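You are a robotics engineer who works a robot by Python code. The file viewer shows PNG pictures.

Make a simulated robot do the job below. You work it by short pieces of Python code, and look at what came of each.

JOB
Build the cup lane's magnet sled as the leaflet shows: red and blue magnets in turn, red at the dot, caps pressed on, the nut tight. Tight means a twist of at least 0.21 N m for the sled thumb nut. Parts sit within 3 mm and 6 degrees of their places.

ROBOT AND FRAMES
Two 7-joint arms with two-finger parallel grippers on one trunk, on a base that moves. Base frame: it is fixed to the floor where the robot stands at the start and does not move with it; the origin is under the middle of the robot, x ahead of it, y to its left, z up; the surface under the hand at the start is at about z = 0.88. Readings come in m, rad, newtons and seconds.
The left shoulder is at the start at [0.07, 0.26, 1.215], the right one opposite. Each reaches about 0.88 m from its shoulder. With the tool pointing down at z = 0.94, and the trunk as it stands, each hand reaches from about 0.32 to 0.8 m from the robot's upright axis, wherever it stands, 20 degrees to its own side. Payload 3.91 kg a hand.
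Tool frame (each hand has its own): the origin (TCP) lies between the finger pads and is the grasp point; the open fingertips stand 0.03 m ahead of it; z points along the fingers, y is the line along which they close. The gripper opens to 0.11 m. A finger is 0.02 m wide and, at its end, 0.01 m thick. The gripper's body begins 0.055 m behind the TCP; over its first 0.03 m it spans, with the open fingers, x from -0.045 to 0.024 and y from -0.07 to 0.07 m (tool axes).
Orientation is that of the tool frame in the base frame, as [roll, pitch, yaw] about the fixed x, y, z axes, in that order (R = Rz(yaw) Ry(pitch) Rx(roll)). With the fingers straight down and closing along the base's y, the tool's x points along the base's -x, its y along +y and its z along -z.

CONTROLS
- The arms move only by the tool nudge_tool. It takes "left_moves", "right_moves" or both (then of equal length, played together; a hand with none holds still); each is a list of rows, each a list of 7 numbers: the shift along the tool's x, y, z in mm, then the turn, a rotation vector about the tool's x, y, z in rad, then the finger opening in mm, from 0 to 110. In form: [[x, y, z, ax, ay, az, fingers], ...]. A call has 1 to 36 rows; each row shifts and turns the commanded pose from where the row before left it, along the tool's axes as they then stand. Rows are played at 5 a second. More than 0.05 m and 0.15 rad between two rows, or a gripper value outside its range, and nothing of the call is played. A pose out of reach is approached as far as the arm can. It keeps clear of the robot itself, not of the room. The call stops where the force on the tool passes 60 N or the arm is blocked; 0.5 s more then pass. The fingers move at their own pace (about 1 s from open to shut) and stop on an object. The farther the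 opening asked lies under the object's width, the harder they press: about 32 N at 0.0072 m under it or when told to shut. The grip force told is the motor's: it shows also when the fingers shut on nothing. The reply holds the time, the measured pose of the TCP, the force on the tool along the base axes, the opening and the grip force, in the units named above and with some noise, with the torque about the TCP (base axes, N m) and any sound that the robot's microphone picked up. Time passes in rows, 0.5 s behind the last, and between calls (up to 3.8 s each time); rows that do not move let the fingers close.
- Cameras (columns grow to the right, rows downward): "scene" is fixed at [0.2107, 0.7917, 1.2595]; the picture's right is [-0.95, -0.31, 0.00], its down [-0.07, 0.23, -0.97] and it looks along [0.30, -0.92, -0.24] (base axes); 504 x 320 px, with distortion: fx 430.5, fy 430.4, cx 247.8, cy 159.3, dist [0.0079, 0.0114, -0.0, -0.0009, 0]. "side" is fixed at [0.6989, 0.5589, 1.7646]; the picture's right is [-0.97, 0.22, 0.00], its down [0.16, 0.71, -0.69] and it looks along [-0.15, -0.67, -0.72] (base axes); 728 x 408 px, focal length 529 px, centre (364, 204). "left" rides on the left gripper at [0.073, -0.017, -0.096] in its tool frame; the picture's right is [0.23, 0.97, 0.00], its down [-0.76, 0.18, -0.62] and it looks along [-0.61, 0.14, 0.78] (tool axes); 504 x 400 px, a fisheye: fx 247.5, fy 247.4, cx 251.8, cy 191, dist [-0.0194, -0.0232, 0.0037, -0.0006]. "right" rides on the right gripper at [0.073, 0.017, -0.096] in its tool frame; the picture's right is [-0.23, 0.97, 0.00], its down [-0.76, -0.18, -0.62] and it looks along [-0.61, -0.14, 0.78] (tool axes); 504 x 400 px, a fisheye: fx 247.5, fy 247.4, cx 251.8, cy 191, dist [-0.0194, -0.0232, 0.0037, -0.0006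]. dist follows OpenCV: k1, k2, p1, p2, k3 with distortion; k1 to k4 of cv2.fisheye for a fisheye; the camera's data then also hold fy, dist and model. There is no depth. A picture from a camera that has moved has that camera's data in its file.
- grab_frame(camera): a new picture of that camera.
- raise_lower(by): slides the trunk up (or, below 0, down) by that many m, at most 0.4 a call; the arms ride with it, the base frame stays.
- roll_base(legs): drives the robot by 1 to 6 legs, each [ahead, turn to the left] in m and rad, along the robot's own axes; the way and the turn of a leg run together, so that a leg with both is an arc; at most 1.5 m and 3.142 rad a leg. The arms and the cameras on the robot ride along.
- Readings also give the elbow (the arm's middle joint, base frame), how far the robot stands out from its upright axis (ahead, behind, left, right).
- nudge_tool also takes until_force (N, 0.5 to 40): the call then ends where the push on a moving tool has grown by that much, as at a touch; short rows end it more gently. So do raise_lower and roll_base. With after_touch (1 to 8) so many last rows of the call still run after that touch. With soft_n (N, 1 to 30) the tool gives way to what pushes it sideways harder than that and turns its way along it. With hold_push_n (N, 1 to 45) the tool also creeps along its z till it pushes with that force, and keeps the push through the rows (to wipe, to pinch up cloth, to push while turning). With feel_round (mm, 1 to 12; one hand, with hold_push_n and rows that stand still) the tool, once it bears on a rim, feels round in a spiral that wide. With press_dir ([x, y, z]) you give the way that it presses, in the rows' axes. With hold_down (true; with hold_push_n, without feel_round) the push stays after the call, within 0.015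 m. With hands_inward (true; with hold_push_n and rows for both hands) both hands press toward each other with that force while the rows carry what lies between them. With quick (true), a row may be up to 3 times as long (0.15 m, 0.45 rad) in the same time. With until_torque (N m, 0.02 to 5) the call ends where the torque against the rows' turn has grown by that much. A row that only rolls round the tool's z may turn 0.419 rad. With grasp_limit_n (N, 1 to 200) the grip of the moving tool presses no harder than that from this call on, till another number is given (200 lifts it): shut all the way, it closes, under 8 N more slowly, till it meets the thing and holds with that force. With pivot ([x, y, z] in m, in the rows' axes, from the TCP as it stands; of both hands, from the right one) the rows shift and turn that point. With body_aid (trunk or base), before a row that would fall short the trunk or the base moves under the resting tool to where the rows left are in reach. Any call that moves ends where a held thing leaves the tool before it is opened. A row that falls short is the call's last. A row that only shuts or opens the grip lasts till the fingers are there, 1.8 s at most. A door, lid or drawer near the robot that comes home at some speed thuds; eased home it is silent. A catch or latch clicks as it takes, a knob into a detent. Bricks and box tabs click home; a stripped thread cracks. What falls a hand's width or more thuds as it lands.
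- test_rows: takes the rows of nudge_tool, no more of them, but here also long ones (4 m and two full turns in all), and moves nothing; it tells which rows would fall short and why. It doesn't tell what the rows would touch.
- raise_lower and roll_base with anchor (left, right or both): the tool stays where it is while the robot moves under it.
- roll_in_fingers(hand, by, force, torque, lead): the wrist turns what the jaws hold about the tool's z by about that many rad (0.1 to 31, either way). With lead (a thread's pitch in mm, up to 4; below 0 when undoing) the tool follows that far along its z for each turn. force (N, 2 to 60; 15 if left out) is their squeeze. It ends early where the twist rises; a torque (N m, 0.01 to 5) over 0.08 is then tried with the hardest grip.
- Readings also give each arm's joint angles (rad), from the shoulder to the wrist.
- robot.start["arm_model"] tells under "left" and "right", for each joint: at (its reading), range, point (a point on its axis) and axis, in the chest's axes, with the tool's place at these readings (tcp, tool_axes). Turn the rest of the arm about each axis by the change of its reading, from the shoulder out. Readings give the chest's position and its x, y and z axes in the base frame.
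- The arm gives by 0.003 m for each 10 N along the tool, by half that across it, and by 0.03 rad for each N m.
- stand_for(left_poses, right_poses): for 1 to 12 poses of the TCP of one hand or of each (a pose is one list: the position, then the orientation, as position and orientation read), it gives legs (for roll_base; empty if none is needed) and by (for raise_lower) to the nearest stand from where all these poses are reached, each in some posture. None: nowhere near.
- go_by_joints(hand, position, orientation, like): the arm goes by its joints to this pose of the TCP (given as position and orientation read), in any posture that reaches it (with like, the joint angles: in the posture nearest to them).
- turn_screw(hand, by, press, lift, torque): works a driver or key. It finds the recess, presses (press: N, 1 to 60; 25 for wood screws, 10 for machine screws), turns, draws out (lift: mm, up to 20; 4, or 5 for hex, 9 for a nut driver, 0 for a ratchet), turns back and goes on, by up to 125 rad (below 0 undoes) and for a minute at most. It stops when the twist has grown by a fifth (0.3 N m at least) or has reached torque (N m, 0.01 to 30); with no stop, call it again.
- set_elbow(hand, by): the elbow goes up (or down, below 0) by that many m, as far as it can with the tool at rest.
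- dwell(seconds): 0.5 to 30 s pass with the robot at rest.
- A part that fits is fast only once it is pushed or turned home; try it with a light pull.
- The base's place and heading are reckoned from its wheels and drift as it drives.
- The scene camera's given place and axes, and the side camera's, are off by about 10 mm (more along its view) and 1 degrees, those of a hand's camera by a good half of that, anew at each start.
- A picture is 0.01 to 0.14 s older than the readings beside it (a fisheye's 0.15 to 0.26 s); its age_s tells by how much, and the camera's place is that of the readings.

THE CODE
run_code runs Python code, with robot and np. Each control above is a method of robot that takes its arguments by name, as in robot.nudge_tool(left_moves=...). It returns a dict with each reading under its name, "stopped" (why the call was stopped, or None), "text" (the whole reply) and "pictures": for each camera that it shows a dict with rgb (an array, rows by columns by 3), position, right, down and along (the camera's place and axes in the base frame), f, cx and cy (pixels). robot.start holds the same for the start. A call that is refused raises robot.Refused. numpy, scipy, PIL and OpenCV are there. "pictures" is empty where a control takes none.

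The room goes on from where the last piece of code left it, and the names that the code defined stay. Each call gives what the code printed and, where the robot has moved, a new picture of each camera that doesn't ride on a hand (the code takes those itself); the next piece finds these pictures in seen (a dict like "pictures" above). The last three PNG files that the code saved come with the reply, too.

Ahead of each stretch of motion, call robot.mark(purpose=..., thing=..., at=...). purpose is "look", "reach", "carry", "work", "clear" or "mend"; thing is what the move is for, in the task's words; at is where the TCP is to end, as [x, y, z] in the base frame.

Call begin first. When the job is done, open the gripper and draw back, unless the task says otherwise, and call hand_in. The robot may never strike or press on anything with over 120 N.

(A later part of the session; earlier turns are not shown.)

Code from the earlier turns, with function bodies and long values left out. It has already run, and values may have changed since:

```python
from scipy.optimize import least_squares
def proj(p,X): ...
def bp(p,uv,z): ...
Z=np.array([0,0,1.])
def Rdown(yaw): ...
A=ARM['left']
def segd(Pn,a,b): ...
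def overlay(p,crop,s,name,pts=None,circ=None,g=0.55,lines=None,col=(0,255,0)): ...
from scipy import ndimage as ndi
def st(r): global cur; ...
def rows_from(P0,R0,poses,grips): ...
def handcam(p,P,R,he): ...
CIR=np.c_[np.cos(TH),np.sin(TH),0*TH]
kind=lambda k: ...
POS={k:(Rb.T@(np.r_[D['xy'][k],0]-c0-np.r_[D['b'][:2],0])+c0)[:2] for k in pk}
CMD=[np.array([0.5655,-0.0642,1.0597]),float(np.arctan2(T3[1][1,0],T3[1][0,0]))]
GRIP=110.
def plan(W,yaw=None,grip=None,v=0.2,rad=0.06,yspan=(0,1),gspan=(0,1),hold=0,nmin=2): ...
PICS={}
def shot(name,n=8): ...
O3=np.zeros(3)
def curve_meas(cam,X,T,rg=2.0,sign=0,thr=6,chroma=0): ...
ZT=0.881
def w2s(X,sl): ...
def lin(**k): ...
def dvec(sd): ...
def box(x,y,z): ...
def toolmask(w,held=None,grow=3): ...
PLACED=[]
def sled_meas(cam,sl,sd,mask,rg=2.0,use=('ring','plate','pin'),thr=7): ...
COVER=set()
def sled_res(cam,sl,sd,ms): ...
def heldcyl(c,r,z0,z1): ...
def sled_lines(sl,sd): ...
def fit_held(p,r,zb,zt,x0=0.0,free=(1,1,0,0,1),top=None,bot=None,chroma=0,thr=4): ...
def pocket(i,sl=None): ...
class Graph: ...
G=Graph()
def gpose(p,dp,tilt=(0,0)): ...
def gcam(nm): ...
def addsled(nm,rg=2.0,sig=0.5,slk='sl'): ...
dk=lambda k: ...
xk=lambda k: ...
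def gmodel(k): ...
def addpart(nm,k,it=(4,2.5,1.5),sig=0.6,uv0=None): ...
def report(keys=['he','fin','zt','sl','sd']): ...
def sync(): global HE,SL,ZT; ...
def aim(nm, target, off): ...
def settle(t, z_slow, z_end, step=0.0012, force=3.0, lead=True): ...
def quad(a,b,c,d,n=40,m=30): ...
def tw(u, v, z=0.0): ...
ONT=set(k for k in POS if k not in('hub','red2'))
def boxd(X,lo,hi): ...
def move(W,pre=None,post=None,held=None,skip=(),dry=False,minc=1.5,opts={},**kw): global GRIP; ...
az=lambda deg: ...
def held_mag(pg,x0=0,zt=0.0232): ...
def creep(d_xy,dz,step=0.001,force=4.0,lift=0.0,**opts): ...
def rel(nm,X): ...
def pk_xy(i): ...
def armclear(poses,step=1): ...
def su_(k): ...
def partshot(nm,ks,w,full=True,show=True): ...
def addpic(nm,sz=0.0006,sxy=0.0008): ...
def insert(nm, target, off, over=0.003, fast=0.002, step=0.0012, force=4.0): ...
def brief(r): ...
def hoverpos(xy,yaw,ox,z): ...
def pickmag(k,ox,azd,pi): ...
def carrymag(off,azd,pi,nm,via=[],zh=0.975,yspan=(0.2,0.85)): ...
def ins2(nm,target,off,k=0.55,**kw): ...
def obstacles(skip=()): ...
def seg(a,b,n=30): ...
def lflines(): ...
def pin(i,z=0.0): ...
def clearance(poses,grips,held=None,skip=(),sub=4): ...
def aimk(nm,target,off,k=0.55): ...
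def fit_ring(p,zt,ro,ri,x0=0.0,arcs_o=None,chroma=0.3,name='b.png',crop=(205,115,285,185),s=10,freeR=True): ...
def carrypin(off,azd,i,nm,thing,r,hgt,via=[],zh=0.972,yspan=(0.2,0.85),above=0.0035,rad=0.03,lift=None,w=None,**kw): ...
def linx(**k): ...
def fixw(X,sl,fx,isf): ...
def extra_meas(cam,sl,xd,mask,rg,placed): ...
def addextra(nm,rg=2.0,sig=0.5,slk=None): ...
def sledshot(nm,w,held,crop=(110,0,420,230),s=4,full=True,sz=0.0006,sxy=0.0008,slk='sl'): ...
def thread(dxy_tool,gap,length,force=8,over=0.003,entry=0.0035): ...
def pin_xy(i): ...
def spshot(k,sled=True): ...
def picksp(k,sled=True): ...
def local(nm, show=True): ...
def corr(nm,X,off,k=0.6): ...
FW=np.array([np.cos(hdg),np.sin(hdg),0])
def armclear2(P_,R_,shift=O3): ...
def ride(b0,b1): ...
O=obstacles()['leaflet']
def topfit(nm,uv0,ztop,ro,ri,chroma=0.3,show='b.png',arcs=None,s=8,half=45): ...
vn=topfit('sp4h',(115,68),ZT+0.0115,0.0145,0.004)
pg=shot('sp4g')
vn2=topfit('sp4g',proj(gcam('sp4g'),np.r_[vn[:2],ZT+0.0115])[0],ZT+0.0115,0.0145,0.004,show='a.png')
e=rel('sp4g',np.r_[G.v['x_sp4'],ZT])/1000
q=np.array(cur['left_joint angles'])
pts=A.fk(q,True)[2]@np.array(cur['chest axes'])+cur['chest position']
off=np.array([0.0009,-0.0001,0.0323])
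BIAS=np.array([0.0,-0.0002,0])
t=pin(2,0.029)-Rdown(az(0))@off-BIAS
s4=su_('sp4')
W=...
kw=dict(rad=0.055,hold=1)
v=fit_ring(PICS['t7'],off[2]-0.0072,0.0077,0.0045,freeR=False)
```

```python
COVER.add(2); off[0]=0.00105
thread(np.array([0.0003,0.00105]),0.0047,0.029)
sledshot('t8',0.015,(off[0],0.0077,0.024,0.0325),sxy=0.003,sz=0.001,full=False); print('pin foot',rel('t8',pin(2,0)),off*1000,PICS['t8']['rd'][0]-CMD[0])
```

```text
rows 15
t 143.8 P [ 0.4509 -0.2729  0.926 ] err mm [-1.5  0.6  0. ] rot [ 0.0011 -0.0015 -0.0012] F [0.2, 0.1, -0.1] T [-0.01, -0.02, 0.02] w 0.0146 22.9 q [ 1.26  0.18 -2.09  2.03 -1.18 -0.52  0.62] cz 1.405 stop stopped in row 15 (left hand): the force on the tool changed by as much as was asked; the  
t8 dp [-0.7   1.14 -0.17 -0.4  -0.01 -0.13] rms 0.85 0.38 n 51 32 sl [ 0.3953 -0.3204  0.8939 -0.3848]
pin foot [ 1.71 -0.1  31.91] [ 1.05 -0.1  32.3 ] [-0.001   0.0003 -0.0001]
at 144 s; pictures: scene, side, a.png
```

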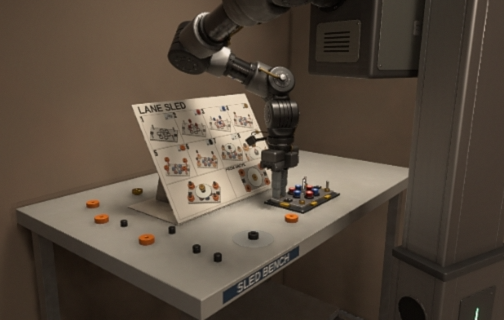

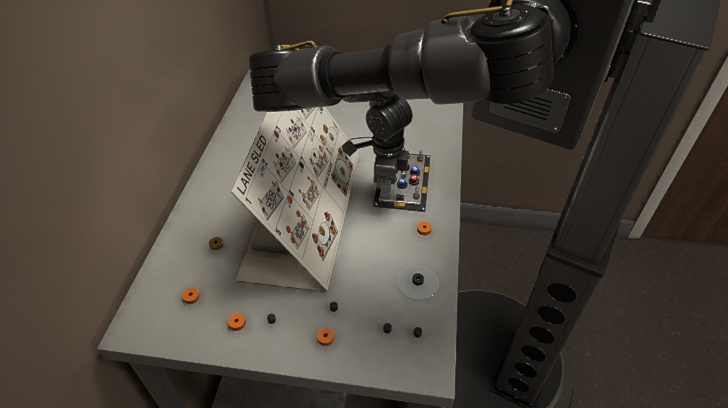

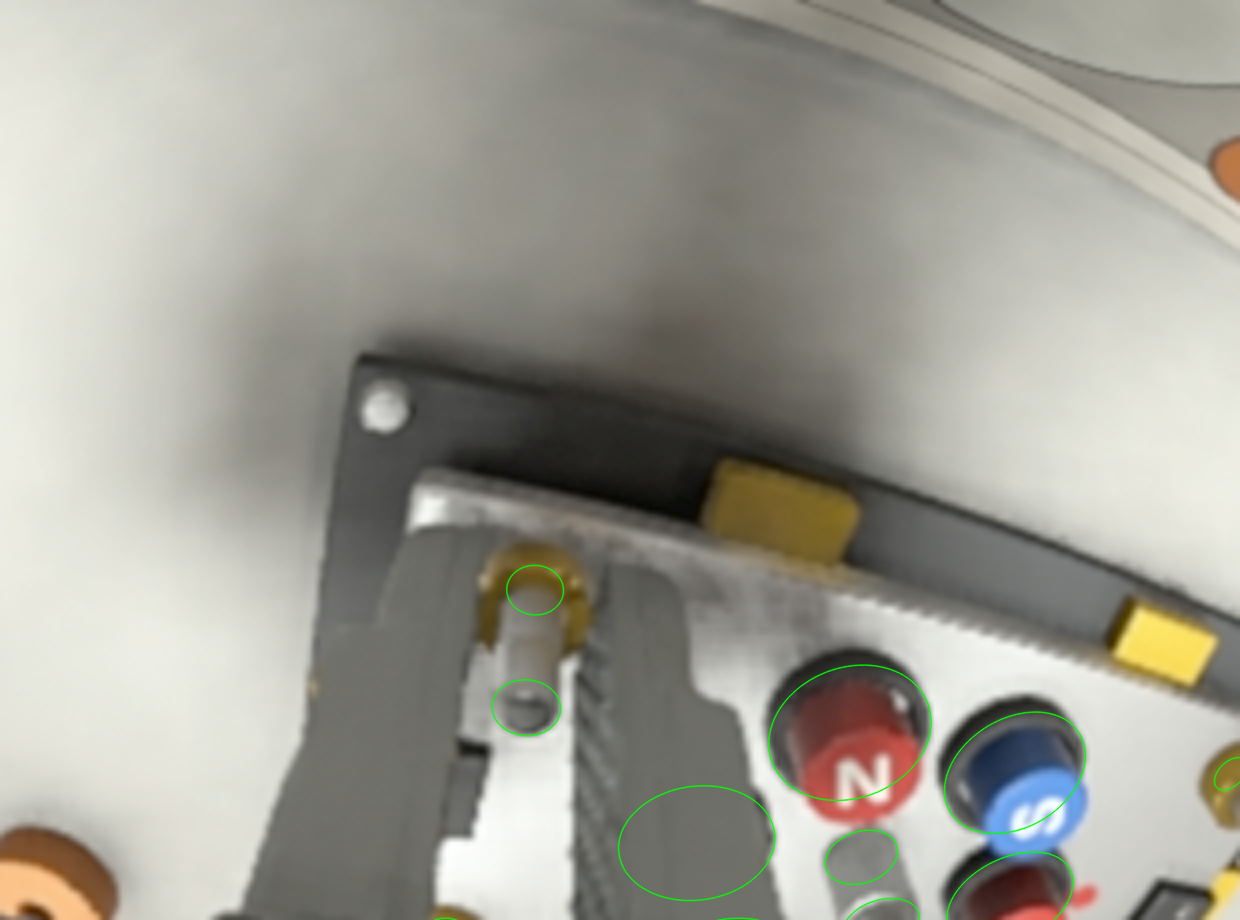

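```python
PLACED.append((*pin_xy(2),0.0077,0,0.0072)); BIAS=np.array([-0.0007,0.0011,0])
G.var('h_ro',[0.0042],0.001); G.var('h_nut',[0.0044],0.001)
def addtop(nm,k,sig=0.5,uv0=None,bottom=True):
    p=PICS[nm]; cam=gcam(nm); d=G.v[dk(k)]; hk='h_'+kind(k); zt=G.v['zt'][0]; ri=G.v[hk][0]
    if uv0 is None:
        # find the dark hole near the predicted place
        u0=proj(cam,np.r_[G.v[xk(k)],zt+d[2]])[0]; x0,y0=np.round(u0).astype(int)-8
        w=ndi.gaussian_filter(p['rgb'][y0:y0+17,x0:x0+17,0].astype(float),1.5); iy,ix=np.unravel_index(w.argmin(),w.shape); uv0=(x0+ix,y0+iy)
    v=topfit(nm,uv0,zt+d[2],d[0],ri,show=None); c=np.r_[v[:2],0]; dd=cam['position']-c; a0=np.arctan2(dd[1],dd[0])
    th=np.r_[np.radians(np.arange(0,360,10)),np.radians(np.arange(0,360,15)),a0+np.radians(np.arange(-50,51,10))]; ty=np.r_[np.zeros(36),np.ones(24),2*np.ones(11)]; N=np.c_[np.cos(th),np.sin(th),0*th]
    Xf=lambda xy,d,ri,zt:np.r_[xy,0]+np.where(ty==1,ri,d[0])[:,None]*N+Z*np.where(ty==2,zt,zt+d[2])[:,None]
    X=Xf(v[:2],np.r_[v[2],0,d[2]],v[3],zt); e,n,ok=curve_meas(cam,X,np.cross(Z,N),1.3,thr=4,chroma=0.3)
    e2,n2,ok2=curve_meas(cam,X,np.cross(Z,N),2.0,thr=4,chroma=0.8); e[ty==2]=e2[ty==2]; ok[ty==2]=ok2[ty==2]&bottom
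    xi=np.clip(np.round(e).astype(int),0,[503,399]); ok&=~p['mask'][xi[:,1],xi[:,0]]
    G.add('part_%s_%s'%(nm,k),['he','p_'+nm,xk(k),dk(k),hk,'zt'],lambda he,dp,xy,d,ri,zt:(((proj(handcam(p,*gpose(p,dp),he),Xf(xy,d,ri[0],zt[0]))-e)*n).sum(1)/sig)[ok])
    return v
G.v['d_ro'][:]=[0.015,0,0.011]; G.v['d_nut'][0]=0.015
for it in range(2):
    for nm,k in [('blue1h','ro1'),('sp3h','ro1'),('t7','ro1'),('blue2h','ro2'),('red3h','ro3'),('red3g','ro3'),('L3','ro3'),('L3','ro4'),('sp4h','nut'),('sp4g','nut')]:
        v=addtop(nm,k)
        if it==0: G.v[xk(k)]=v[:2].copy()
    G.solve(3); sync()
report(['he','zt','d_ro','h_ro','d_nut','h_nut']); print({k:round(G.rms(k),2) for k in G.f if k.startswith('part') and ('_ro' in k or 'nut' in k)}); print({k:su_(k) for k in ONT})
```

```text
top blue1h [ 0.395  -0.1573] [15.9   4.33] rms 0.22 75
top sp3h [ 0.3948 -0.157 ] [15.95  4.01] rms 0.11 73
top t7 [ 0.3951 -0.1571] [15.76  4.1 ] rms 0.18 64
top blue2h [0.6576 0.0558] [15.88  4.21] rms 0.14 75
top red3h [ 0.8165 -0.0161] [15.95  4.39] rms 0.16 75
top red3g [ 0.8164 -0.016 ] [15.82  4.41] rms 0.24 74
top L3 [ 0.8074 -0.0319] [14.73  2.46] rms 0.43 34
top L3 [ 0.8725 -0.0919] [13.91  0.04] rms 0.06 40
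top sp4h [ 0.8442 -0.2199] [15.01  4.48] rms 0.22 74
top sp4g [ 0.8446 -0.2194] [15.14  4.41] rms 0.24 73
top blue1h [ 0.3947 -0.157 ] [15.95  4.34] rms 0.22 75
top sp3h [ 0.3947 -0.1569] [15.95  4.02] rms 0.11 73
top t7 [ 0.3949 -0.1569] [15.79  4.1 ] rms 0.18 64
top blue2h [0.6577 0.0557] [15.9   4.21] rms 0.14 75
top red3h [ 0.8122 -0.0362] [16.47  4.29] rms 0.19 10
top red3g [ 0.8122 -0.036 ] [16.17  4.42] rms 0.62 13
top L3 [ 0.7929 -0.0211] [16.52  0.02] rms 0.06 31
top L3 [ 0.8856 -0.0837] [14.36  5.11] rms 0.26 36
top sp4h [ 0.8445 -0.2186] [15.25  4.55] rms 0.22 74
top sp4g [ 0.8444 -0.2186] [15.3   4.46] rms 0.25 73
he [ -6.86   6.21   8.44   3.9   -6.1  -16.63] +- [0.14 0.1  0.27 0.44 0.59 0.82]
zt [879.94] +- [0.29]
d_ro [15.88  0.02 10.77] +- [0.05 0.1  0.13]
h_ro [4.22] +- [0.05]
d_nut [15.3   0.    9.26] +- [0.1 0.1 0.2]
h_nut [4.5] +- [0.06]
{'part_L3_ro1': 0.44, 'part_blue1h_ro1': 0.58, 'part_sp3h_ro1': 0.44, 'part_t7_ro1': 0.4, 'part_blue2h_ro2': 0.27, 'part_red3h_ro3': 1.88, 'part_red3g_ro3': 1.59, 'part_L3_ro3': 20.99, 'part_L3_ro4': 1.93, 'part_sp4h_nut': 0.51, 'part_sp4g_nut': 0.63}
{'ro4': array([0.3654, 0.4019]), 'cap2': array([-0.0095,  0.4117]), 'nut': array([0.378 , 0.2632]), 'disc': array([-0.0586,  0.2925]), 'cap1': array([-0.0676,  0.4131]), 'ro1': array([-0.0619,  0.1513]), 'cap3': array([0.0995, 0.3802]), 'ro2': array([0.1021, 0.4471]), 'cap4': array([0.2125, 0.4242]), 'ro3': array([0.279 , 0.4211])}
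at 144 s; pictures: none, as the robot has not moved
```

```python
for k in ['part_L3_ro3','part_L3_ro4']: del G.f[k]
G.v['x_ro3']=np.array([0.8165,-0.016]); G.v['x_ro4']=POS['ro4'].copy()
for nm in ['red3h','red3g']: addtop(nm,'ro3')
G.solve(3); sync(); report(['he','zt','d_ro','d_nut']); print(su_('ro3'),su_('ro4'),G.rms('part_red3h_ro3'),G.rms('part_red3g_ro3'))
assert np.linalg.norm(su_('ro4')-[0.38,0.395])<0.003 and np.linalg.norm(su_('ro3')-[0.275,0.441])<0.005
h=hoverpos(G.v['x_ro4'],az(0),0,0.94)
robot.mark(purpose='reach',thing='orange roller',at=[*h[:2].round(4).tolist(),0.9125])
W=[np.r_[CMD[0][:2],0.97],tw(0.045,0.33,0.968),tw(0.085,0.45,0.968),tw(0.33,0.45,0.975),np.r_[h[:2],0.965],h]
kw=dict(rad=0.055,hold=1,grip=46,gspan=(0.1,0.6))
print(armclear(plan(W,**kw)[2],2)); move(W,pre=25,minc=2,**kw)
def roshot(k,w=0.046):
    nm=k+'h'; p=shot(nm); p['mask']=toolmask(w); addpic(nm,0.0007,0.002)
    cam=gcam(nm); u0=proj(cam,np.r_[G.v[xk(k)],ZT+0.0108])[0]; x0,y0=np.round(u0).astype(int)-12
    w_=ndi.gaussian_filter(p['rgb'][y0:y0+25,x0:x0+25,0].astype(float),2); iy,ix=np.unravel_index(w_.argmin(),w_.shape)
    v=topfit(nm,(x0+ix,y0+iy),ZT+0.0108,0.0159,0.0042); print('moved by',(v[:2]-G.v[xk(k)])*1000,'rel',rel(nm,np.r_[v[:2],ZT])); return v[:2]
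xy=roshot('ro4')
```

```text
top red3h [ 0.8165 -0.0161] [15.96  4.39] rms 0.16 75
top red3g [ 0.8162 -0.016 ] [15.79  4.4 ] rms 0.25 74
he [ -6.86   6.22   8.43   3.98  -6.12 -16.66] +- [0.14 0.1  0.27 0.44 0.59 0.82]
zt [879.93] +- [0.29]
d_ro [15.88  0.02 10.83] +- [0.05 0.1  0.11]
d_nut [15.31  0.    9.26] +- [0.1 0.1 0.2]
[0.2761 0.4401] [0.3808 0.3945] 0.4271141893195766 0.573102492170302
[(64, 138), (80, 154), (70, 136), (111, 123), (129, 130), (135, 135), (113, 113), (69, 69), (55, 55), (65, 66), (65, 71), (63, 70)]
rows 24 clear {'pins/tip': 3.4, 'placed/tip': 4.6} 
t 149.2 P [ 0.8973 -0.1008  0.9405] err mm [ 0.3 -2.1  0.5] rot [-0.0009 -0.0007 -0.0012] F [-0.7, -0.1, -0.3] T [0.03, 0.0, -0.01] w 0.0457 0.1 q [ 1.34  0.87 -2.    1.07 -0.96  0.14 -0.94] cz 1.4047 stop  
top ro4h [ 0.9004 -0.0985] [15.91  4.59] rms 0.26 74
moved by [ 4.1438 -0.8872] rel [ 2.5  -3.14 60.53]
at 149 s; pictures: scene, side, b.png
```

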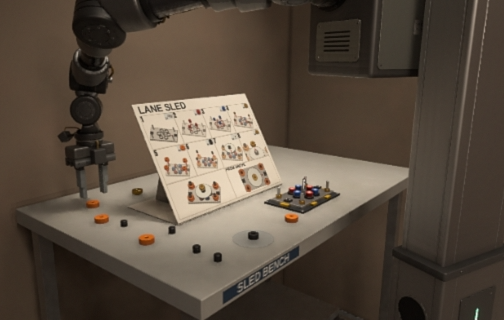

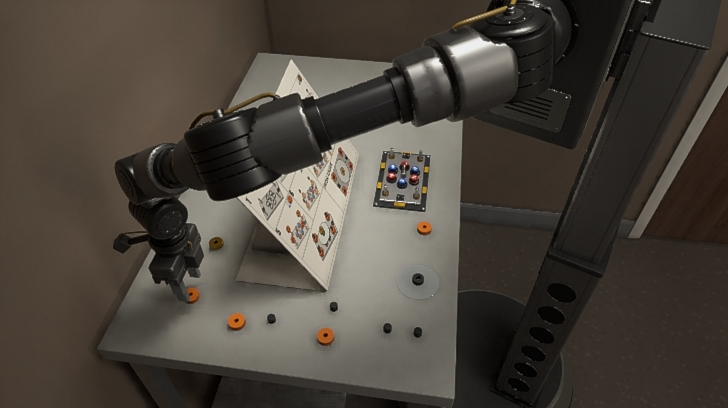

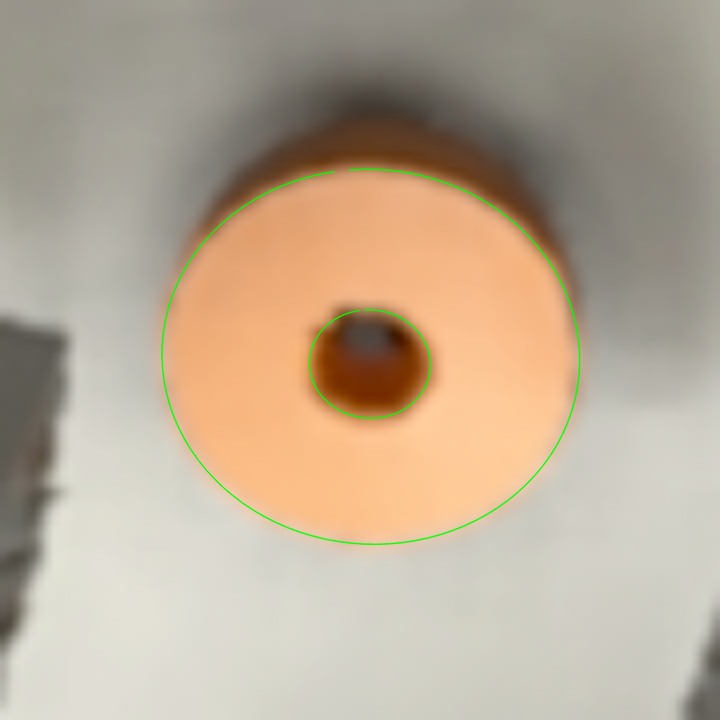

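```python
def gripmove(t,close,skip,v=0.06,**kw):
    global GRIP
    rows,end,poses=plan([t],v=v,**kw); cl=clearance(poses,[r[6] for r in rows],None,skip); print('clear',cl)
    assert not cl or min(cl.values())>1
    rows+=[[0,0,0,0,0,0,float(close)]]*2
    tt=robot.test_rows(left_moves=rows)['text']; assert 'short' not in tt, tt
    r=st(robot.nudge_tool(left_moves=rows)); assert r['stopped'] is None, r['text']
    CMD[0],CMD[1]=end[0].copy(),end[1]; GRIP=float(close); brief(r)
def pickro(k,xy):
    t=aim(k+'h',np.r_[xy,ZT],np.array([0,0,0.0322])); print('corr',(t-CMD[0])*1000)
    gripmove(t,25,[k],grip=42); ONT.discard(k)
    pg=shot(k+'g'); pg['mask']=toolmask(0.031)
    zb=0.5*0.0322+0.5*(pg['rd'][0][2]-ZT)
    v=fit_ring(pg,zb-0.0108,0.0159,0.0043,arcs_o=np.r_[np.arange(130,231,5),np.arange(-45,46,5)],crop=(195,105,295,200),s=8)
    return np.array([v[0],v[1]*0.5,zb])
off=pickro('ro4',xy)
def carryro(off,i,nm,W0,azd=0,thing='orange roller',r=0.0159,hgt=0.0108,seat=0.0072,above=0.004,zh=0.975,rad=0.05,yspan=(0.2,0.85),sxy=0.002,arm=False):
    t=pin(i,0.029)-Rdown(az(azd))@off-BIAS
    robot.mark(purpose='carry',thing=thing,at=(t-Z*(0.029-seat)).round(4).tolist())
    W=W0+[np.r_[t[:2],zh],t+Z*above]; kw=dict(rad=rad,hold=1,yaw=az(azd),yspan=yspan)
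    if arm: print(armclear(plan(W,**kw)[2],2))
    move(W,held=(off[0],r,off[2]-hgt,off[2]),minc=2,**kw)
    sledshot(nm,cur['left_grip_width'],(off[0],r,off[2]-hgt,off[2]),sxy=sxy,full=False); print('pin top',rel(nm,pin(i,0.029)),'part',off*1000)
carryro(off,3,'u1',[np.r_[CMD[0][:2],0.96],tw(0.33,0.45,0.97),tw(0.085,0.45,0.968),tw(0.045,0.33,0.968),tw(0.04,0.1,0.978)],zh=0.978,arm=True)
```

```text
corr [  3.484    1.9633 -28.3362]
clear {}
t 151.1 P [ 0.8977 -0.0971  0.9147] err mm [-2.8 -0.3  3. ] rot [-0.0002  0.0011 -0.0012] F [-0.2, 0.5, 0.6] T [0.0, 0.0, 0.0] w 0.0309 25.5 q [ 1.28  0.83 -2.    0.97 -0.92  0.18 -0.96] cz 1.4047 stop  {'left_mean force': [-0.2, 0.25, 0.46]}
ring [ 1.22 -0.02 15.88  4.83] rms 0.22 76
[(53, 60), (67, 69), (57, 57), (62, 62), (104, 104), (135, 135), (129, 130), (116, 125), (74, 138), (88, 156), (107, 158), (127, 158), (118, 151)]
rows 26 clear {'pins/tip': 14.2, 'pins/held': 5.0} 
t 156.5 P [ 0.4018 -0.3944  0.9595] err mm [-1.7  1.3 -0.8] rot [-0.0002  0.0011 -0.0015] F [0.2, -0.7, 0.4] T [0.04, 0.01, 0.01] w 0.0309 25.8 q [ 1.38 -0.12 -2.03  1.74 -1.17 -0.26  0.64] cz 1.4029 stop  
u1 dp [-1.39  1.81  0.89  1.29 -0.19  0.17] rms 0.63 0.47 n 73 41 sl [ 0.3953 -0.3204  0.8939 -0.3845]
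pin top [ 2.14  0.42 38.32] part [ 1.2169 -0.011  33.4332]
at 157 s; pictures: scene, side, b.png, a.png
```

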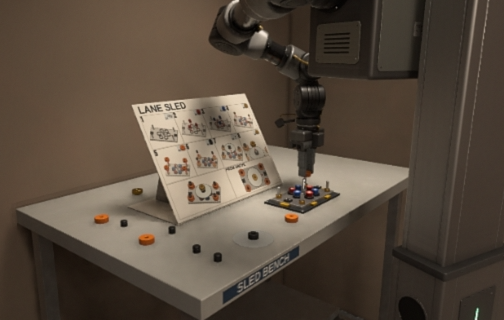

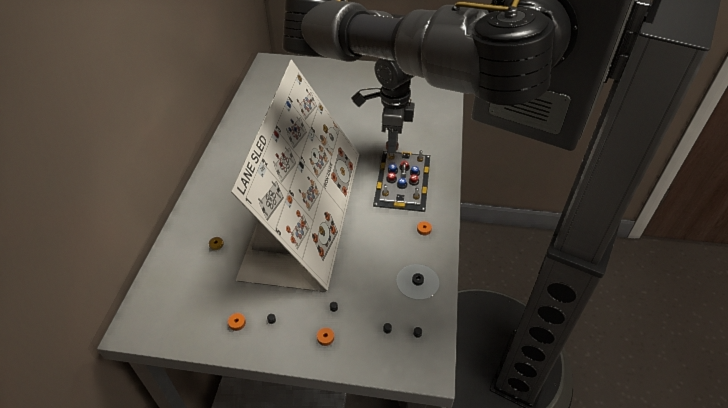

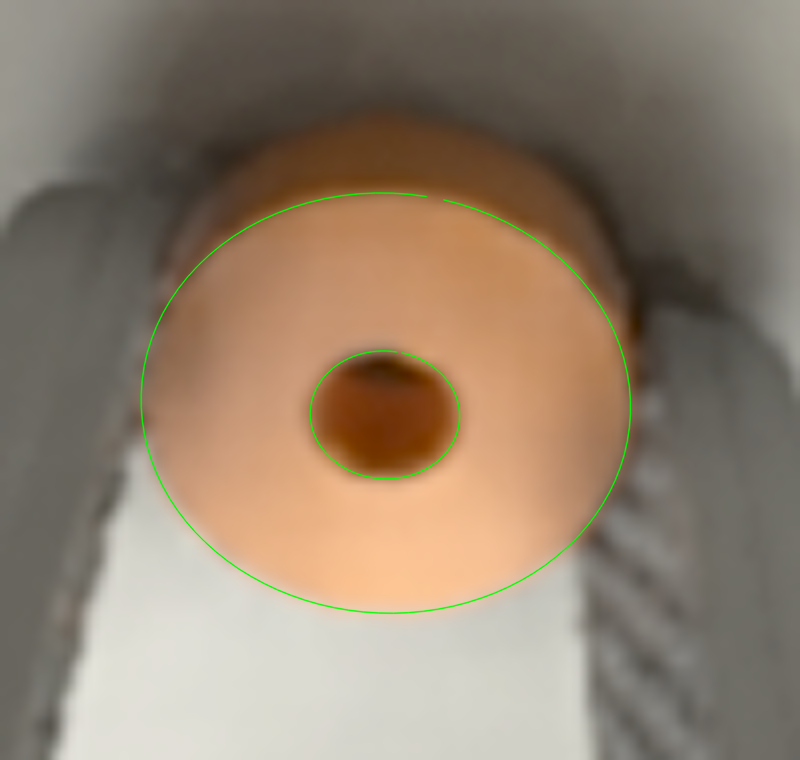

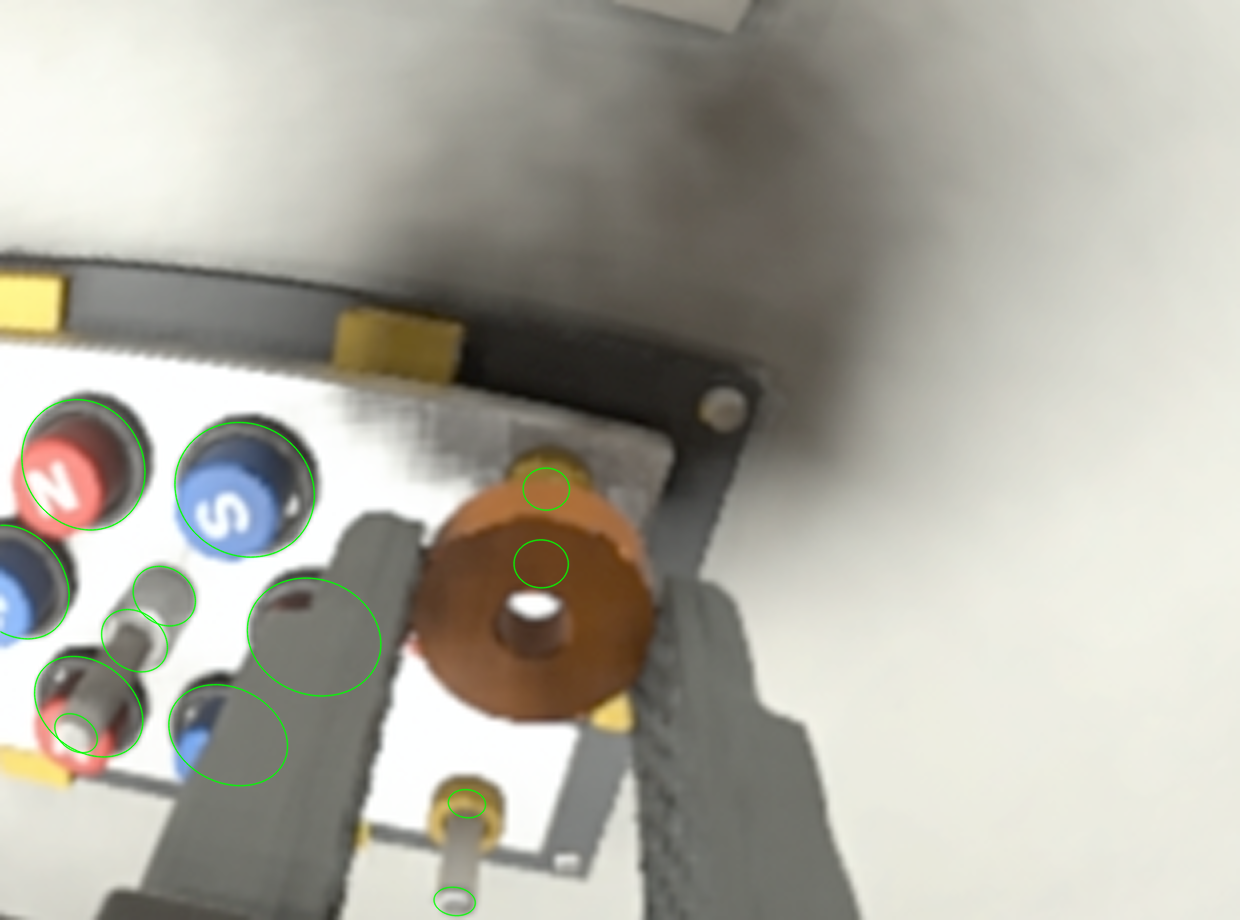

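```python
def putro(nm,nm2,i,k=0.5):
    d=corr(nm,pin(i,0.029),off,k=k); print('corr',d*1000)
    thread(d,d[2],0.0218)
    sledshot(nm2,0.031,(off[0],0.0159,off[2]-0.0108,off[2]),sxy=0.002,sz=0.001,full=False); print('spacer top',rel(nm2,pin(i,0.0072)),'roller',off*1000)
putro('u1','u2',3)
```

```text
corr [0.4708 0.229  4.8868]
rows 14
t 159.8 P [ 0.4017 -0.3949  0.9354] err mm [-2.1  1.2  0. ] rot [-0.0002  0.0011 -0.0015] F [0.2, 0.0, 0.7] T [0.0, -0.01, -0.01] w 0.0309 25.2 q [ 1.34 -0.12 -2.06  1.68 -1.14 -0.28  0.59] cz 1.4028 stop stopped in row 14 (left hand): the force on the tool changed by as much as was asked; the  
u2 dp [-1.1   0.95  0.32  0.21 -0.21  0.23] rms 0.6 0.55 n 64 38 sl [ 0.3953 -0.3204  0.8939 -0.3845]
spacer top [ 1.09 -0.56 34.6 ] roller [ 1.2169 -0.011  33.4332]
at 160 s; pictures: scene, side, a.png
```

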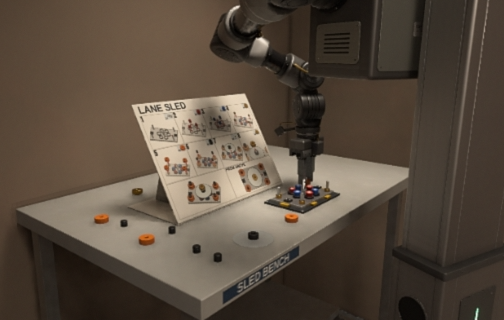

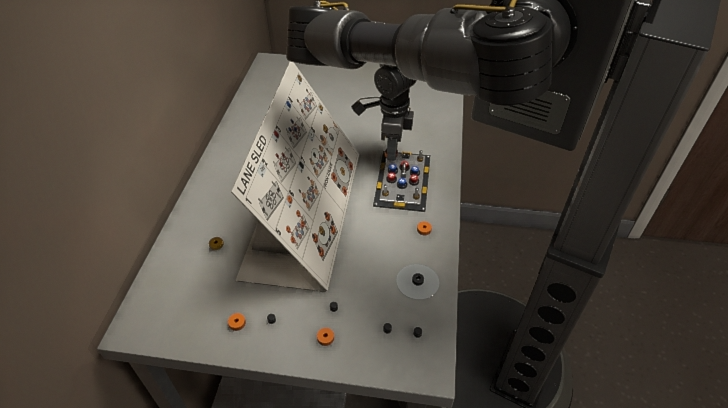

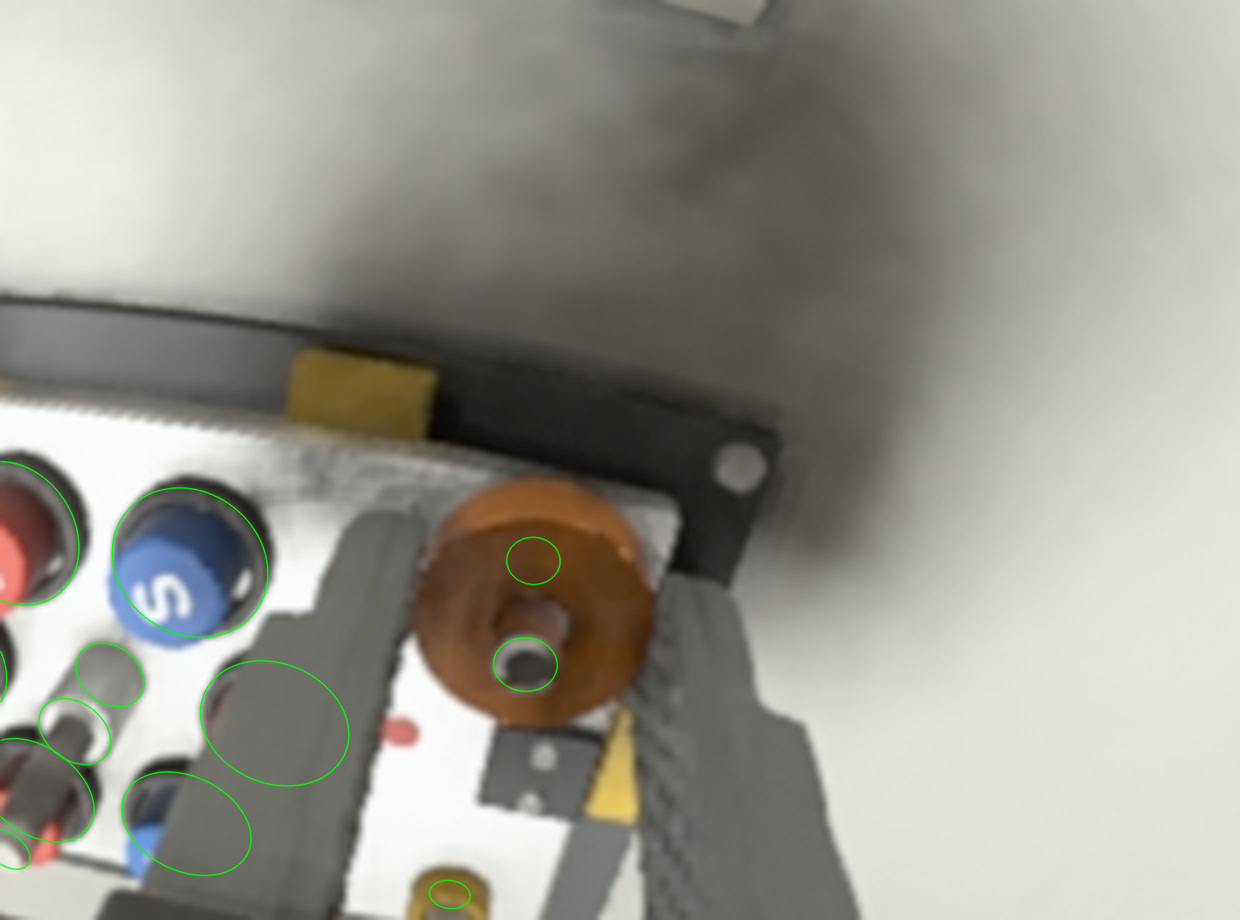

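```python
PLACED.append((*pin_xy(3),0.0159,0.0075,0.0185)); BIAS=np.array([-0.0009,0.001,0])
h=hoverpos(G.v['x_ro3'],az(0),0,0.94)
robot.mark(purpose='reach',thing='orange roller',at=[*h[:2].round(4).tolist(),0.9125])
W=[np.r_[CMD[0][:2],0.98],tw(0.04,0.1,0.978),tw(0.045,0.33,0.968),tw(0.085,0.45,0.965),np.r_[h[:2],0.962],h]
kw=dict(rad=0.045,hold=1,grip=46,gspan=(0.1,0.6))
print(armclear(plan(W,**kw)[2],2)); move(W,pre=40,minc=2,**kw)
xy=roshot('ro3')
```

```text
[(105, 142), (116, 159), (106, 158), (87, 156), (84, 133), (124, 126), (130, 130), (134, 134), (93, 93), (50, 50), (42, 42), (42, 42)]
rows 24 clear {'leaflet/body': 39.0, 'pins/tip': 14.6, 'placed/tip': 3.7} 
t 165.1 P [ 0.8173 -0.0183  0.9413] err mm [ 0.  -1.3  1.3] rot [-0.0011  0.0015 -0.0015] F [0.4, 0.1, -0.3] T [0.01, 0.06, 0.0] w 0.0458 0.0 q [ 1.34  1.18 -2.01  1.55 -0.92 -0.08 -0.83] cz 1.4039 stop  
top ro3h [ 0.8156 -0.0154] [15.83  4.5 ] rms 0.24 75
moved by [-0.7264  0.6789] rel [-2.28 -2.12 61.01]
at 165 s; pictures: scene, side, b.png
```

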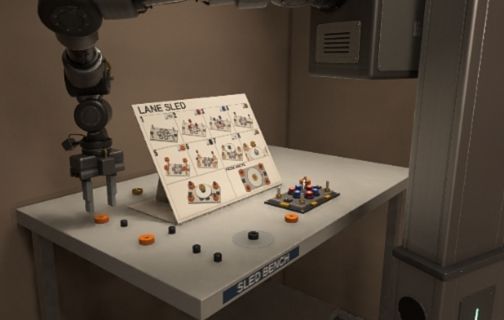

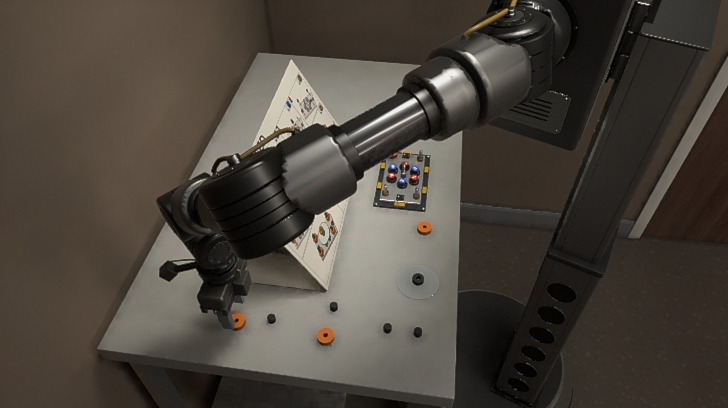

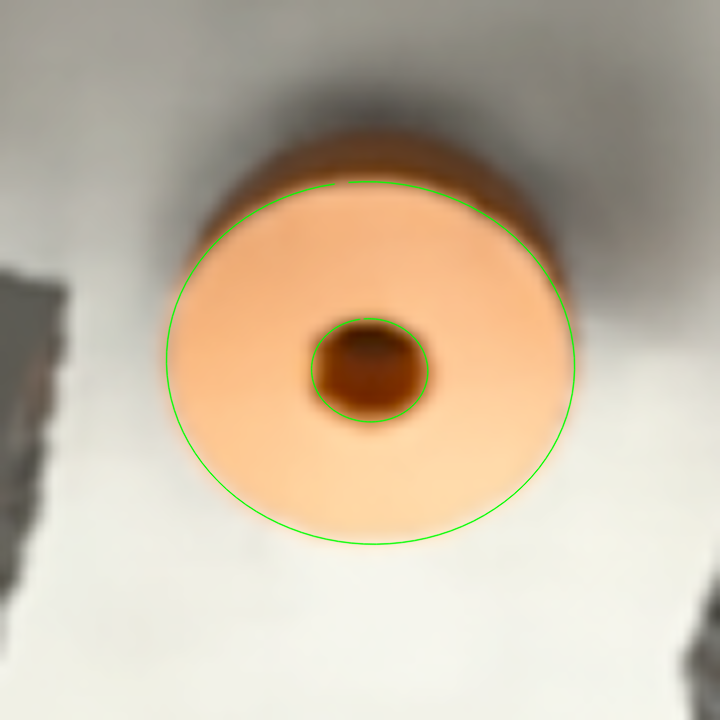

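```python
off=pickro('ro3',xy)
carryro(off,2,'u3',[np.r_[CMD[0][:2]+[0,0.004],0.958],tw(0.085,0.45,0.965),tw(0.045,0.33,0.968)],zh=0.974,rad=0.04,arm=True)
```

```text
corr [ -1.3563   2.7837 -28.8162]
clear {}
t 167.0 P [ 0.816  -0.0126  0.9127] err mm [0.1 1.6 1.5] rot [ 0.0018 -0.0051 -0.0025] F [0.2, -0.5, 0.4] T [0.0, -0.01, -0.01] w 0.0309 25.2 q [ 1.27  1.14 -2.02  1.49 -0.84 -0.08 -0.86] cz 1.4039 stop  {'left_mean force': [-0.21, -0.08, 0.07]}
ring [ 1.1  -0.17 15.82  4.71] rms 0.3 76
[(43, 46), (49, 49), (80, 81), (129, 129), (134, 134), (129, 132), (96, 126), (72, 143), (85, 156), (76, 151)]
rows 20 clear {'pins/tip': 13.6, 'pins/held': 5.0} 
t 171.2 P [ 0.4525 -0.2756  0.9593] err mm [-0.7 -2.1 -0.1] rot [-0.     -0.0043 -0.0025] F [-0.2, 0.4, 0.9] T [-0.02, 0.0, -0.02] w 0.0309 25.2 q [ 1.34  0.18 -2.05  2.13 -1.24 -0.47  0.72] cz 1.4007 stop  
u3 dp [-0.88 -0.34 -0.85  0.11  0.27  0.09] rms 0.53 0.47 n 47 37 sl [ 0.3953 -0.3204  0.8939 -0.3845]
pin top [ 0.49 -1.23 35.62] part [ 1.0971 -0.084  32.4674]
at 171 s; pictures: scene, side, b.png, a.png
```

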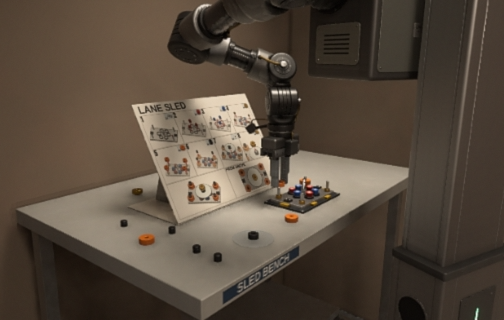

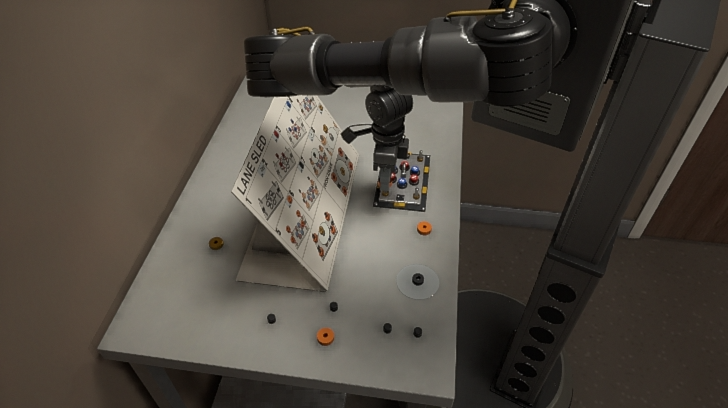

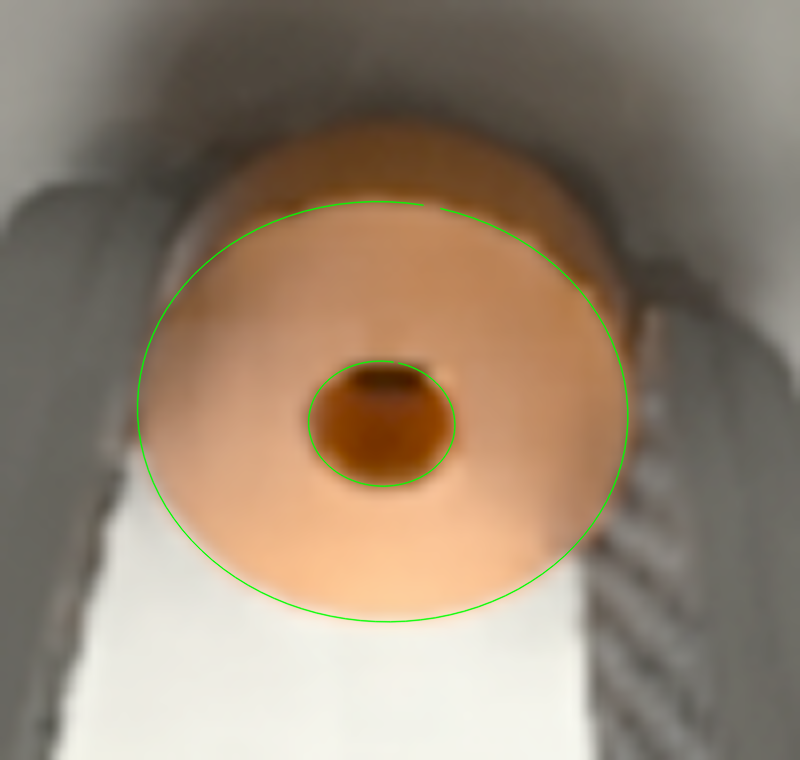

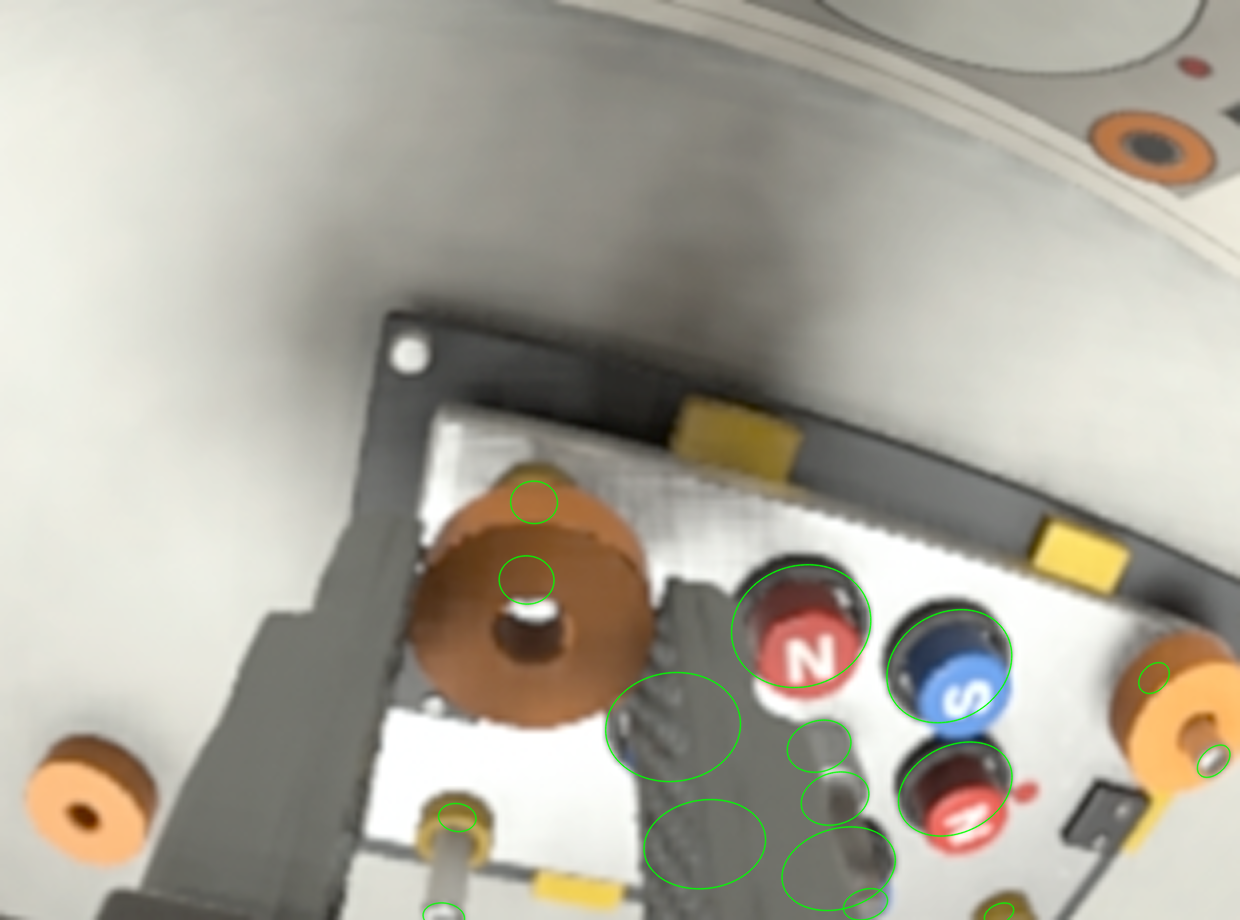

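```python
putro('u3','u4',2)
# reach from this stand for the parts that are left
def tvis(k,azd=0,z=0.96,shift=O3):
    xy=G.v['x_'+k]; s_=su_(k); via=[tw(0.045,min(0.33,s_[1]),0.965)]+([tw(0.085,0.45,0.96)] if s_[0]>0.12 else [])
    pts=[CMD[0]+Z*0.04]+[x-shift for x in via+[np.r_[xy,z-0.01],np.r_[xy,0.912],np.r_[xy,z-0.01]]+via[::-1]+[pin(1,0.08),pin(1,0.04),pin(0,0.08),pin(0,0.04)]]
    poses=[(x,Rdown(az(azd))) for x in pts]
    return robot.test_rows(left_moves=rows_from(CMD[0],Rdown(CMD[1]),poses,[30]*len(poses)))['text'][:110]
for back in [0,0.10,0.13,0.15]:
    print('back',back)
    for k in ['ro1','ro2','cap1','cap2','cap3','cap4','disc']: print('  ',k,tvis(k,shift=-back*FW))
```

```text
corr [-0.3442 -0.5292  3.1526]
rows 13
t 174.6 P [ 0.4521 -0.2715  0.9352] err mm [-1.   1.4  0. ] rot [ 0.0007 -0.0025 -0.0025] F [-2.1, -1.2, -0.3] T [0.02, 0.0, 0.0] w 0.0309 25.4 q [ 1.28  0.19 -2.07  2.06 -1.21 -0.51  0.65] cz 1.4019 stop stopped in row 13 (left hand): the force on the tool changed by as much as was asked; the  
u4 dp [-0.87  0.86 -1.09  0.22  0.01  0.56] rms 0.64 0.48 n 39 34 sl [ 0.3953 -0.3204  0.8939 -0.3845]
spacer top [ 1.3   0.39 32.99] roller [ 1.0971 -0.084  32.4674]
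back 0
   ro1 every row is in reach
   ro2 every row is in reach
   cap1 every row is in reach
   cap2 every row is in reach
   cap3 every row is in reach
   cap4 every row is in reach
   disc left hand would fall short: row 3, 5 (row 3: joint 3, 4 at its end (1 is at the shoulder); short by 0.035 m an
back 0.1
   ro1 every row is in reach
   ro2 every row is in reach
   cap1 every row is in reach
   cap2 every row is in reach
   cap3 every row is in reach
   cap4 every row is in reach
   disc every row is in reach
back 0.13
   ro1 every row is in reach
   ro2 every row is in reach
   cap1 every row is in reach
   cap2 every row is in reach
   cap3 every row is in reach
   cap4 every row is in reach
   disc every row is in reach
back 0.15
   ro1 every row is in reach
   ro2 every row is in reach
   cap1 every row is in reach
   cap2 every row is in reach
   cap3 every row is in reach
   cap4 every row is in reach
   disc every row is in reach
at 175 s; pictures: scene, side, a.png
```

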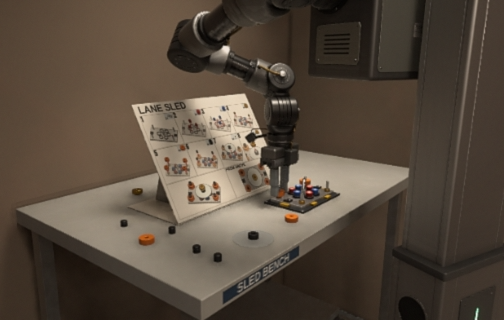

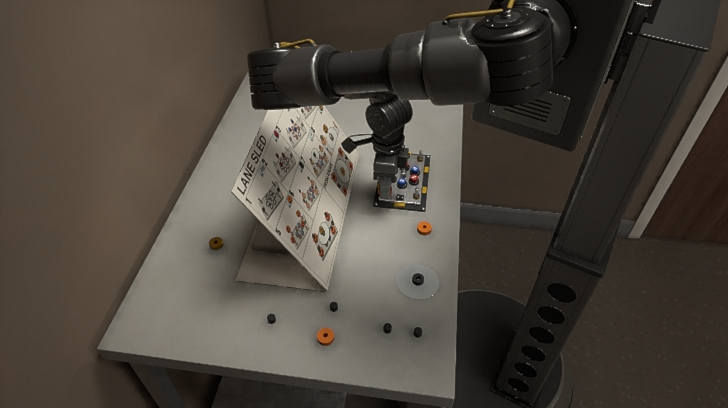

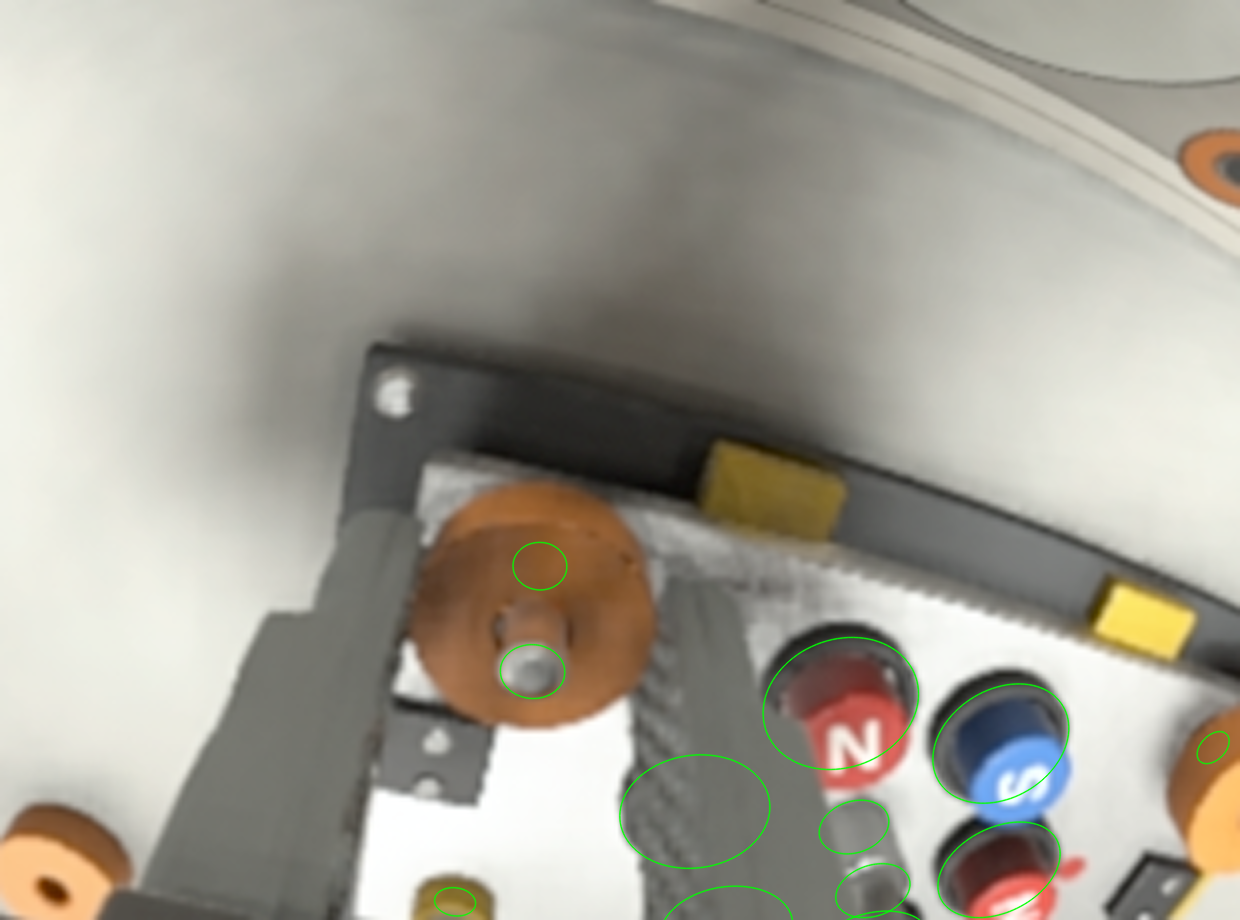

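```python
PLACED.append((*pin_xy(2),0.0159,0.0075,0.0185)); CMD[0][2]-=0.0008
h=hoverpos(G.v['x_ro1'],az(0),0,0.94)
robot.mark(purpose='reach',thing='orange roller',at=[*h[:2].round(4).tolist(),0.9125])
move([np.r_[CMD[0][:2],0.968],np.r_[(h+0.11*FW)[:2],0.975]],pre=40,grip=46,gspan=(0.5,0.9),rad=0.02,minc=2)
b0=np.array(cur['robot x, y, heading'])
r=st(robot.roll_base(legs=[[-0.11,0.0]])); b1=np.array(r['robot x, y, heading']); print(b0,b1,r['stopped']); ride(b0,b1); brief(r)
move([np.r_[h[:2],0.94]],v=0.05,hold=3)
sledshot('ro1s',0.046,None,crop=(0,0,504,280),s=2.5,sxy=0.005,sz=0.001,full=False); print(PICS['ro1s']['rd'][0]-CMD[0])
xy=roshot('ro1')
```

```text
rows 6 clear {'pins/tip': 12.4, 'placed/tip': 3.7} 
t 176.5 P [ 0.4738 -0.2308  0.9761] err mm [-2.3  2.1  1.1] rot [-0.     -0.0043 -0.0025] F [-0.2, -0.6, 0.3] T [0.02, 0.02, 0.01] w 0.046 0.1 q [ 1.36  0.3  -2.06  2.28 -1.26 -0.51  0.74] cz 1.402 stop  
[ 0.1473 -0.136  -0.75  ] [ 0.0638 -0.0596 -0.755 ] None
t 178.4 P [ 0.3937 -0.1568  0.9753] err mm [1.6 1.4 0.3] rot [ 0.0002 -0.0012  0.0015] F [-1.6, -0.1, 0.8] T [0.0, 0.02, -0.03] w 0.046 0.0 q [ 1.36  0.3  -2.06  2.27 -1.26 -0.51  0.74] cz 1.4015 stop  
rows 9 clear {} 
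t 180.2 P [ 0.3964 -0.1568  0.9411] err mm [0.8 1.1 1.1] rot [ 0.0002 -0.0012  0.0015] F [-0.3, -0.1, 0.2] T [-0.04, 0.03, 0.0] w 0.046 0.1 q [ 1.28  0.32 -2.08  2.17 -1.22 -0.56  0.62] cz 1.4006 stop  {'left_mean force': [0.36, -0.26, -0.22]}
ro1s dp [ 1.19  2.22  1.    0.41 -0.19  0.5 ] rms 0.5 0.61 n 76 40 sl [ 0.3953 -0.3204  0.8939 -0.3845]
[0.0011 0.001  0.0015]
top ro1h [ 0.3939 -0.1584] [15.72  4.79] rms 0.29 75
moved by [-0.7865 -1.4578] rel [-1.91  2.07 61.1 ]
at 180 s; pictures: scene, side, a.png, b.png
```

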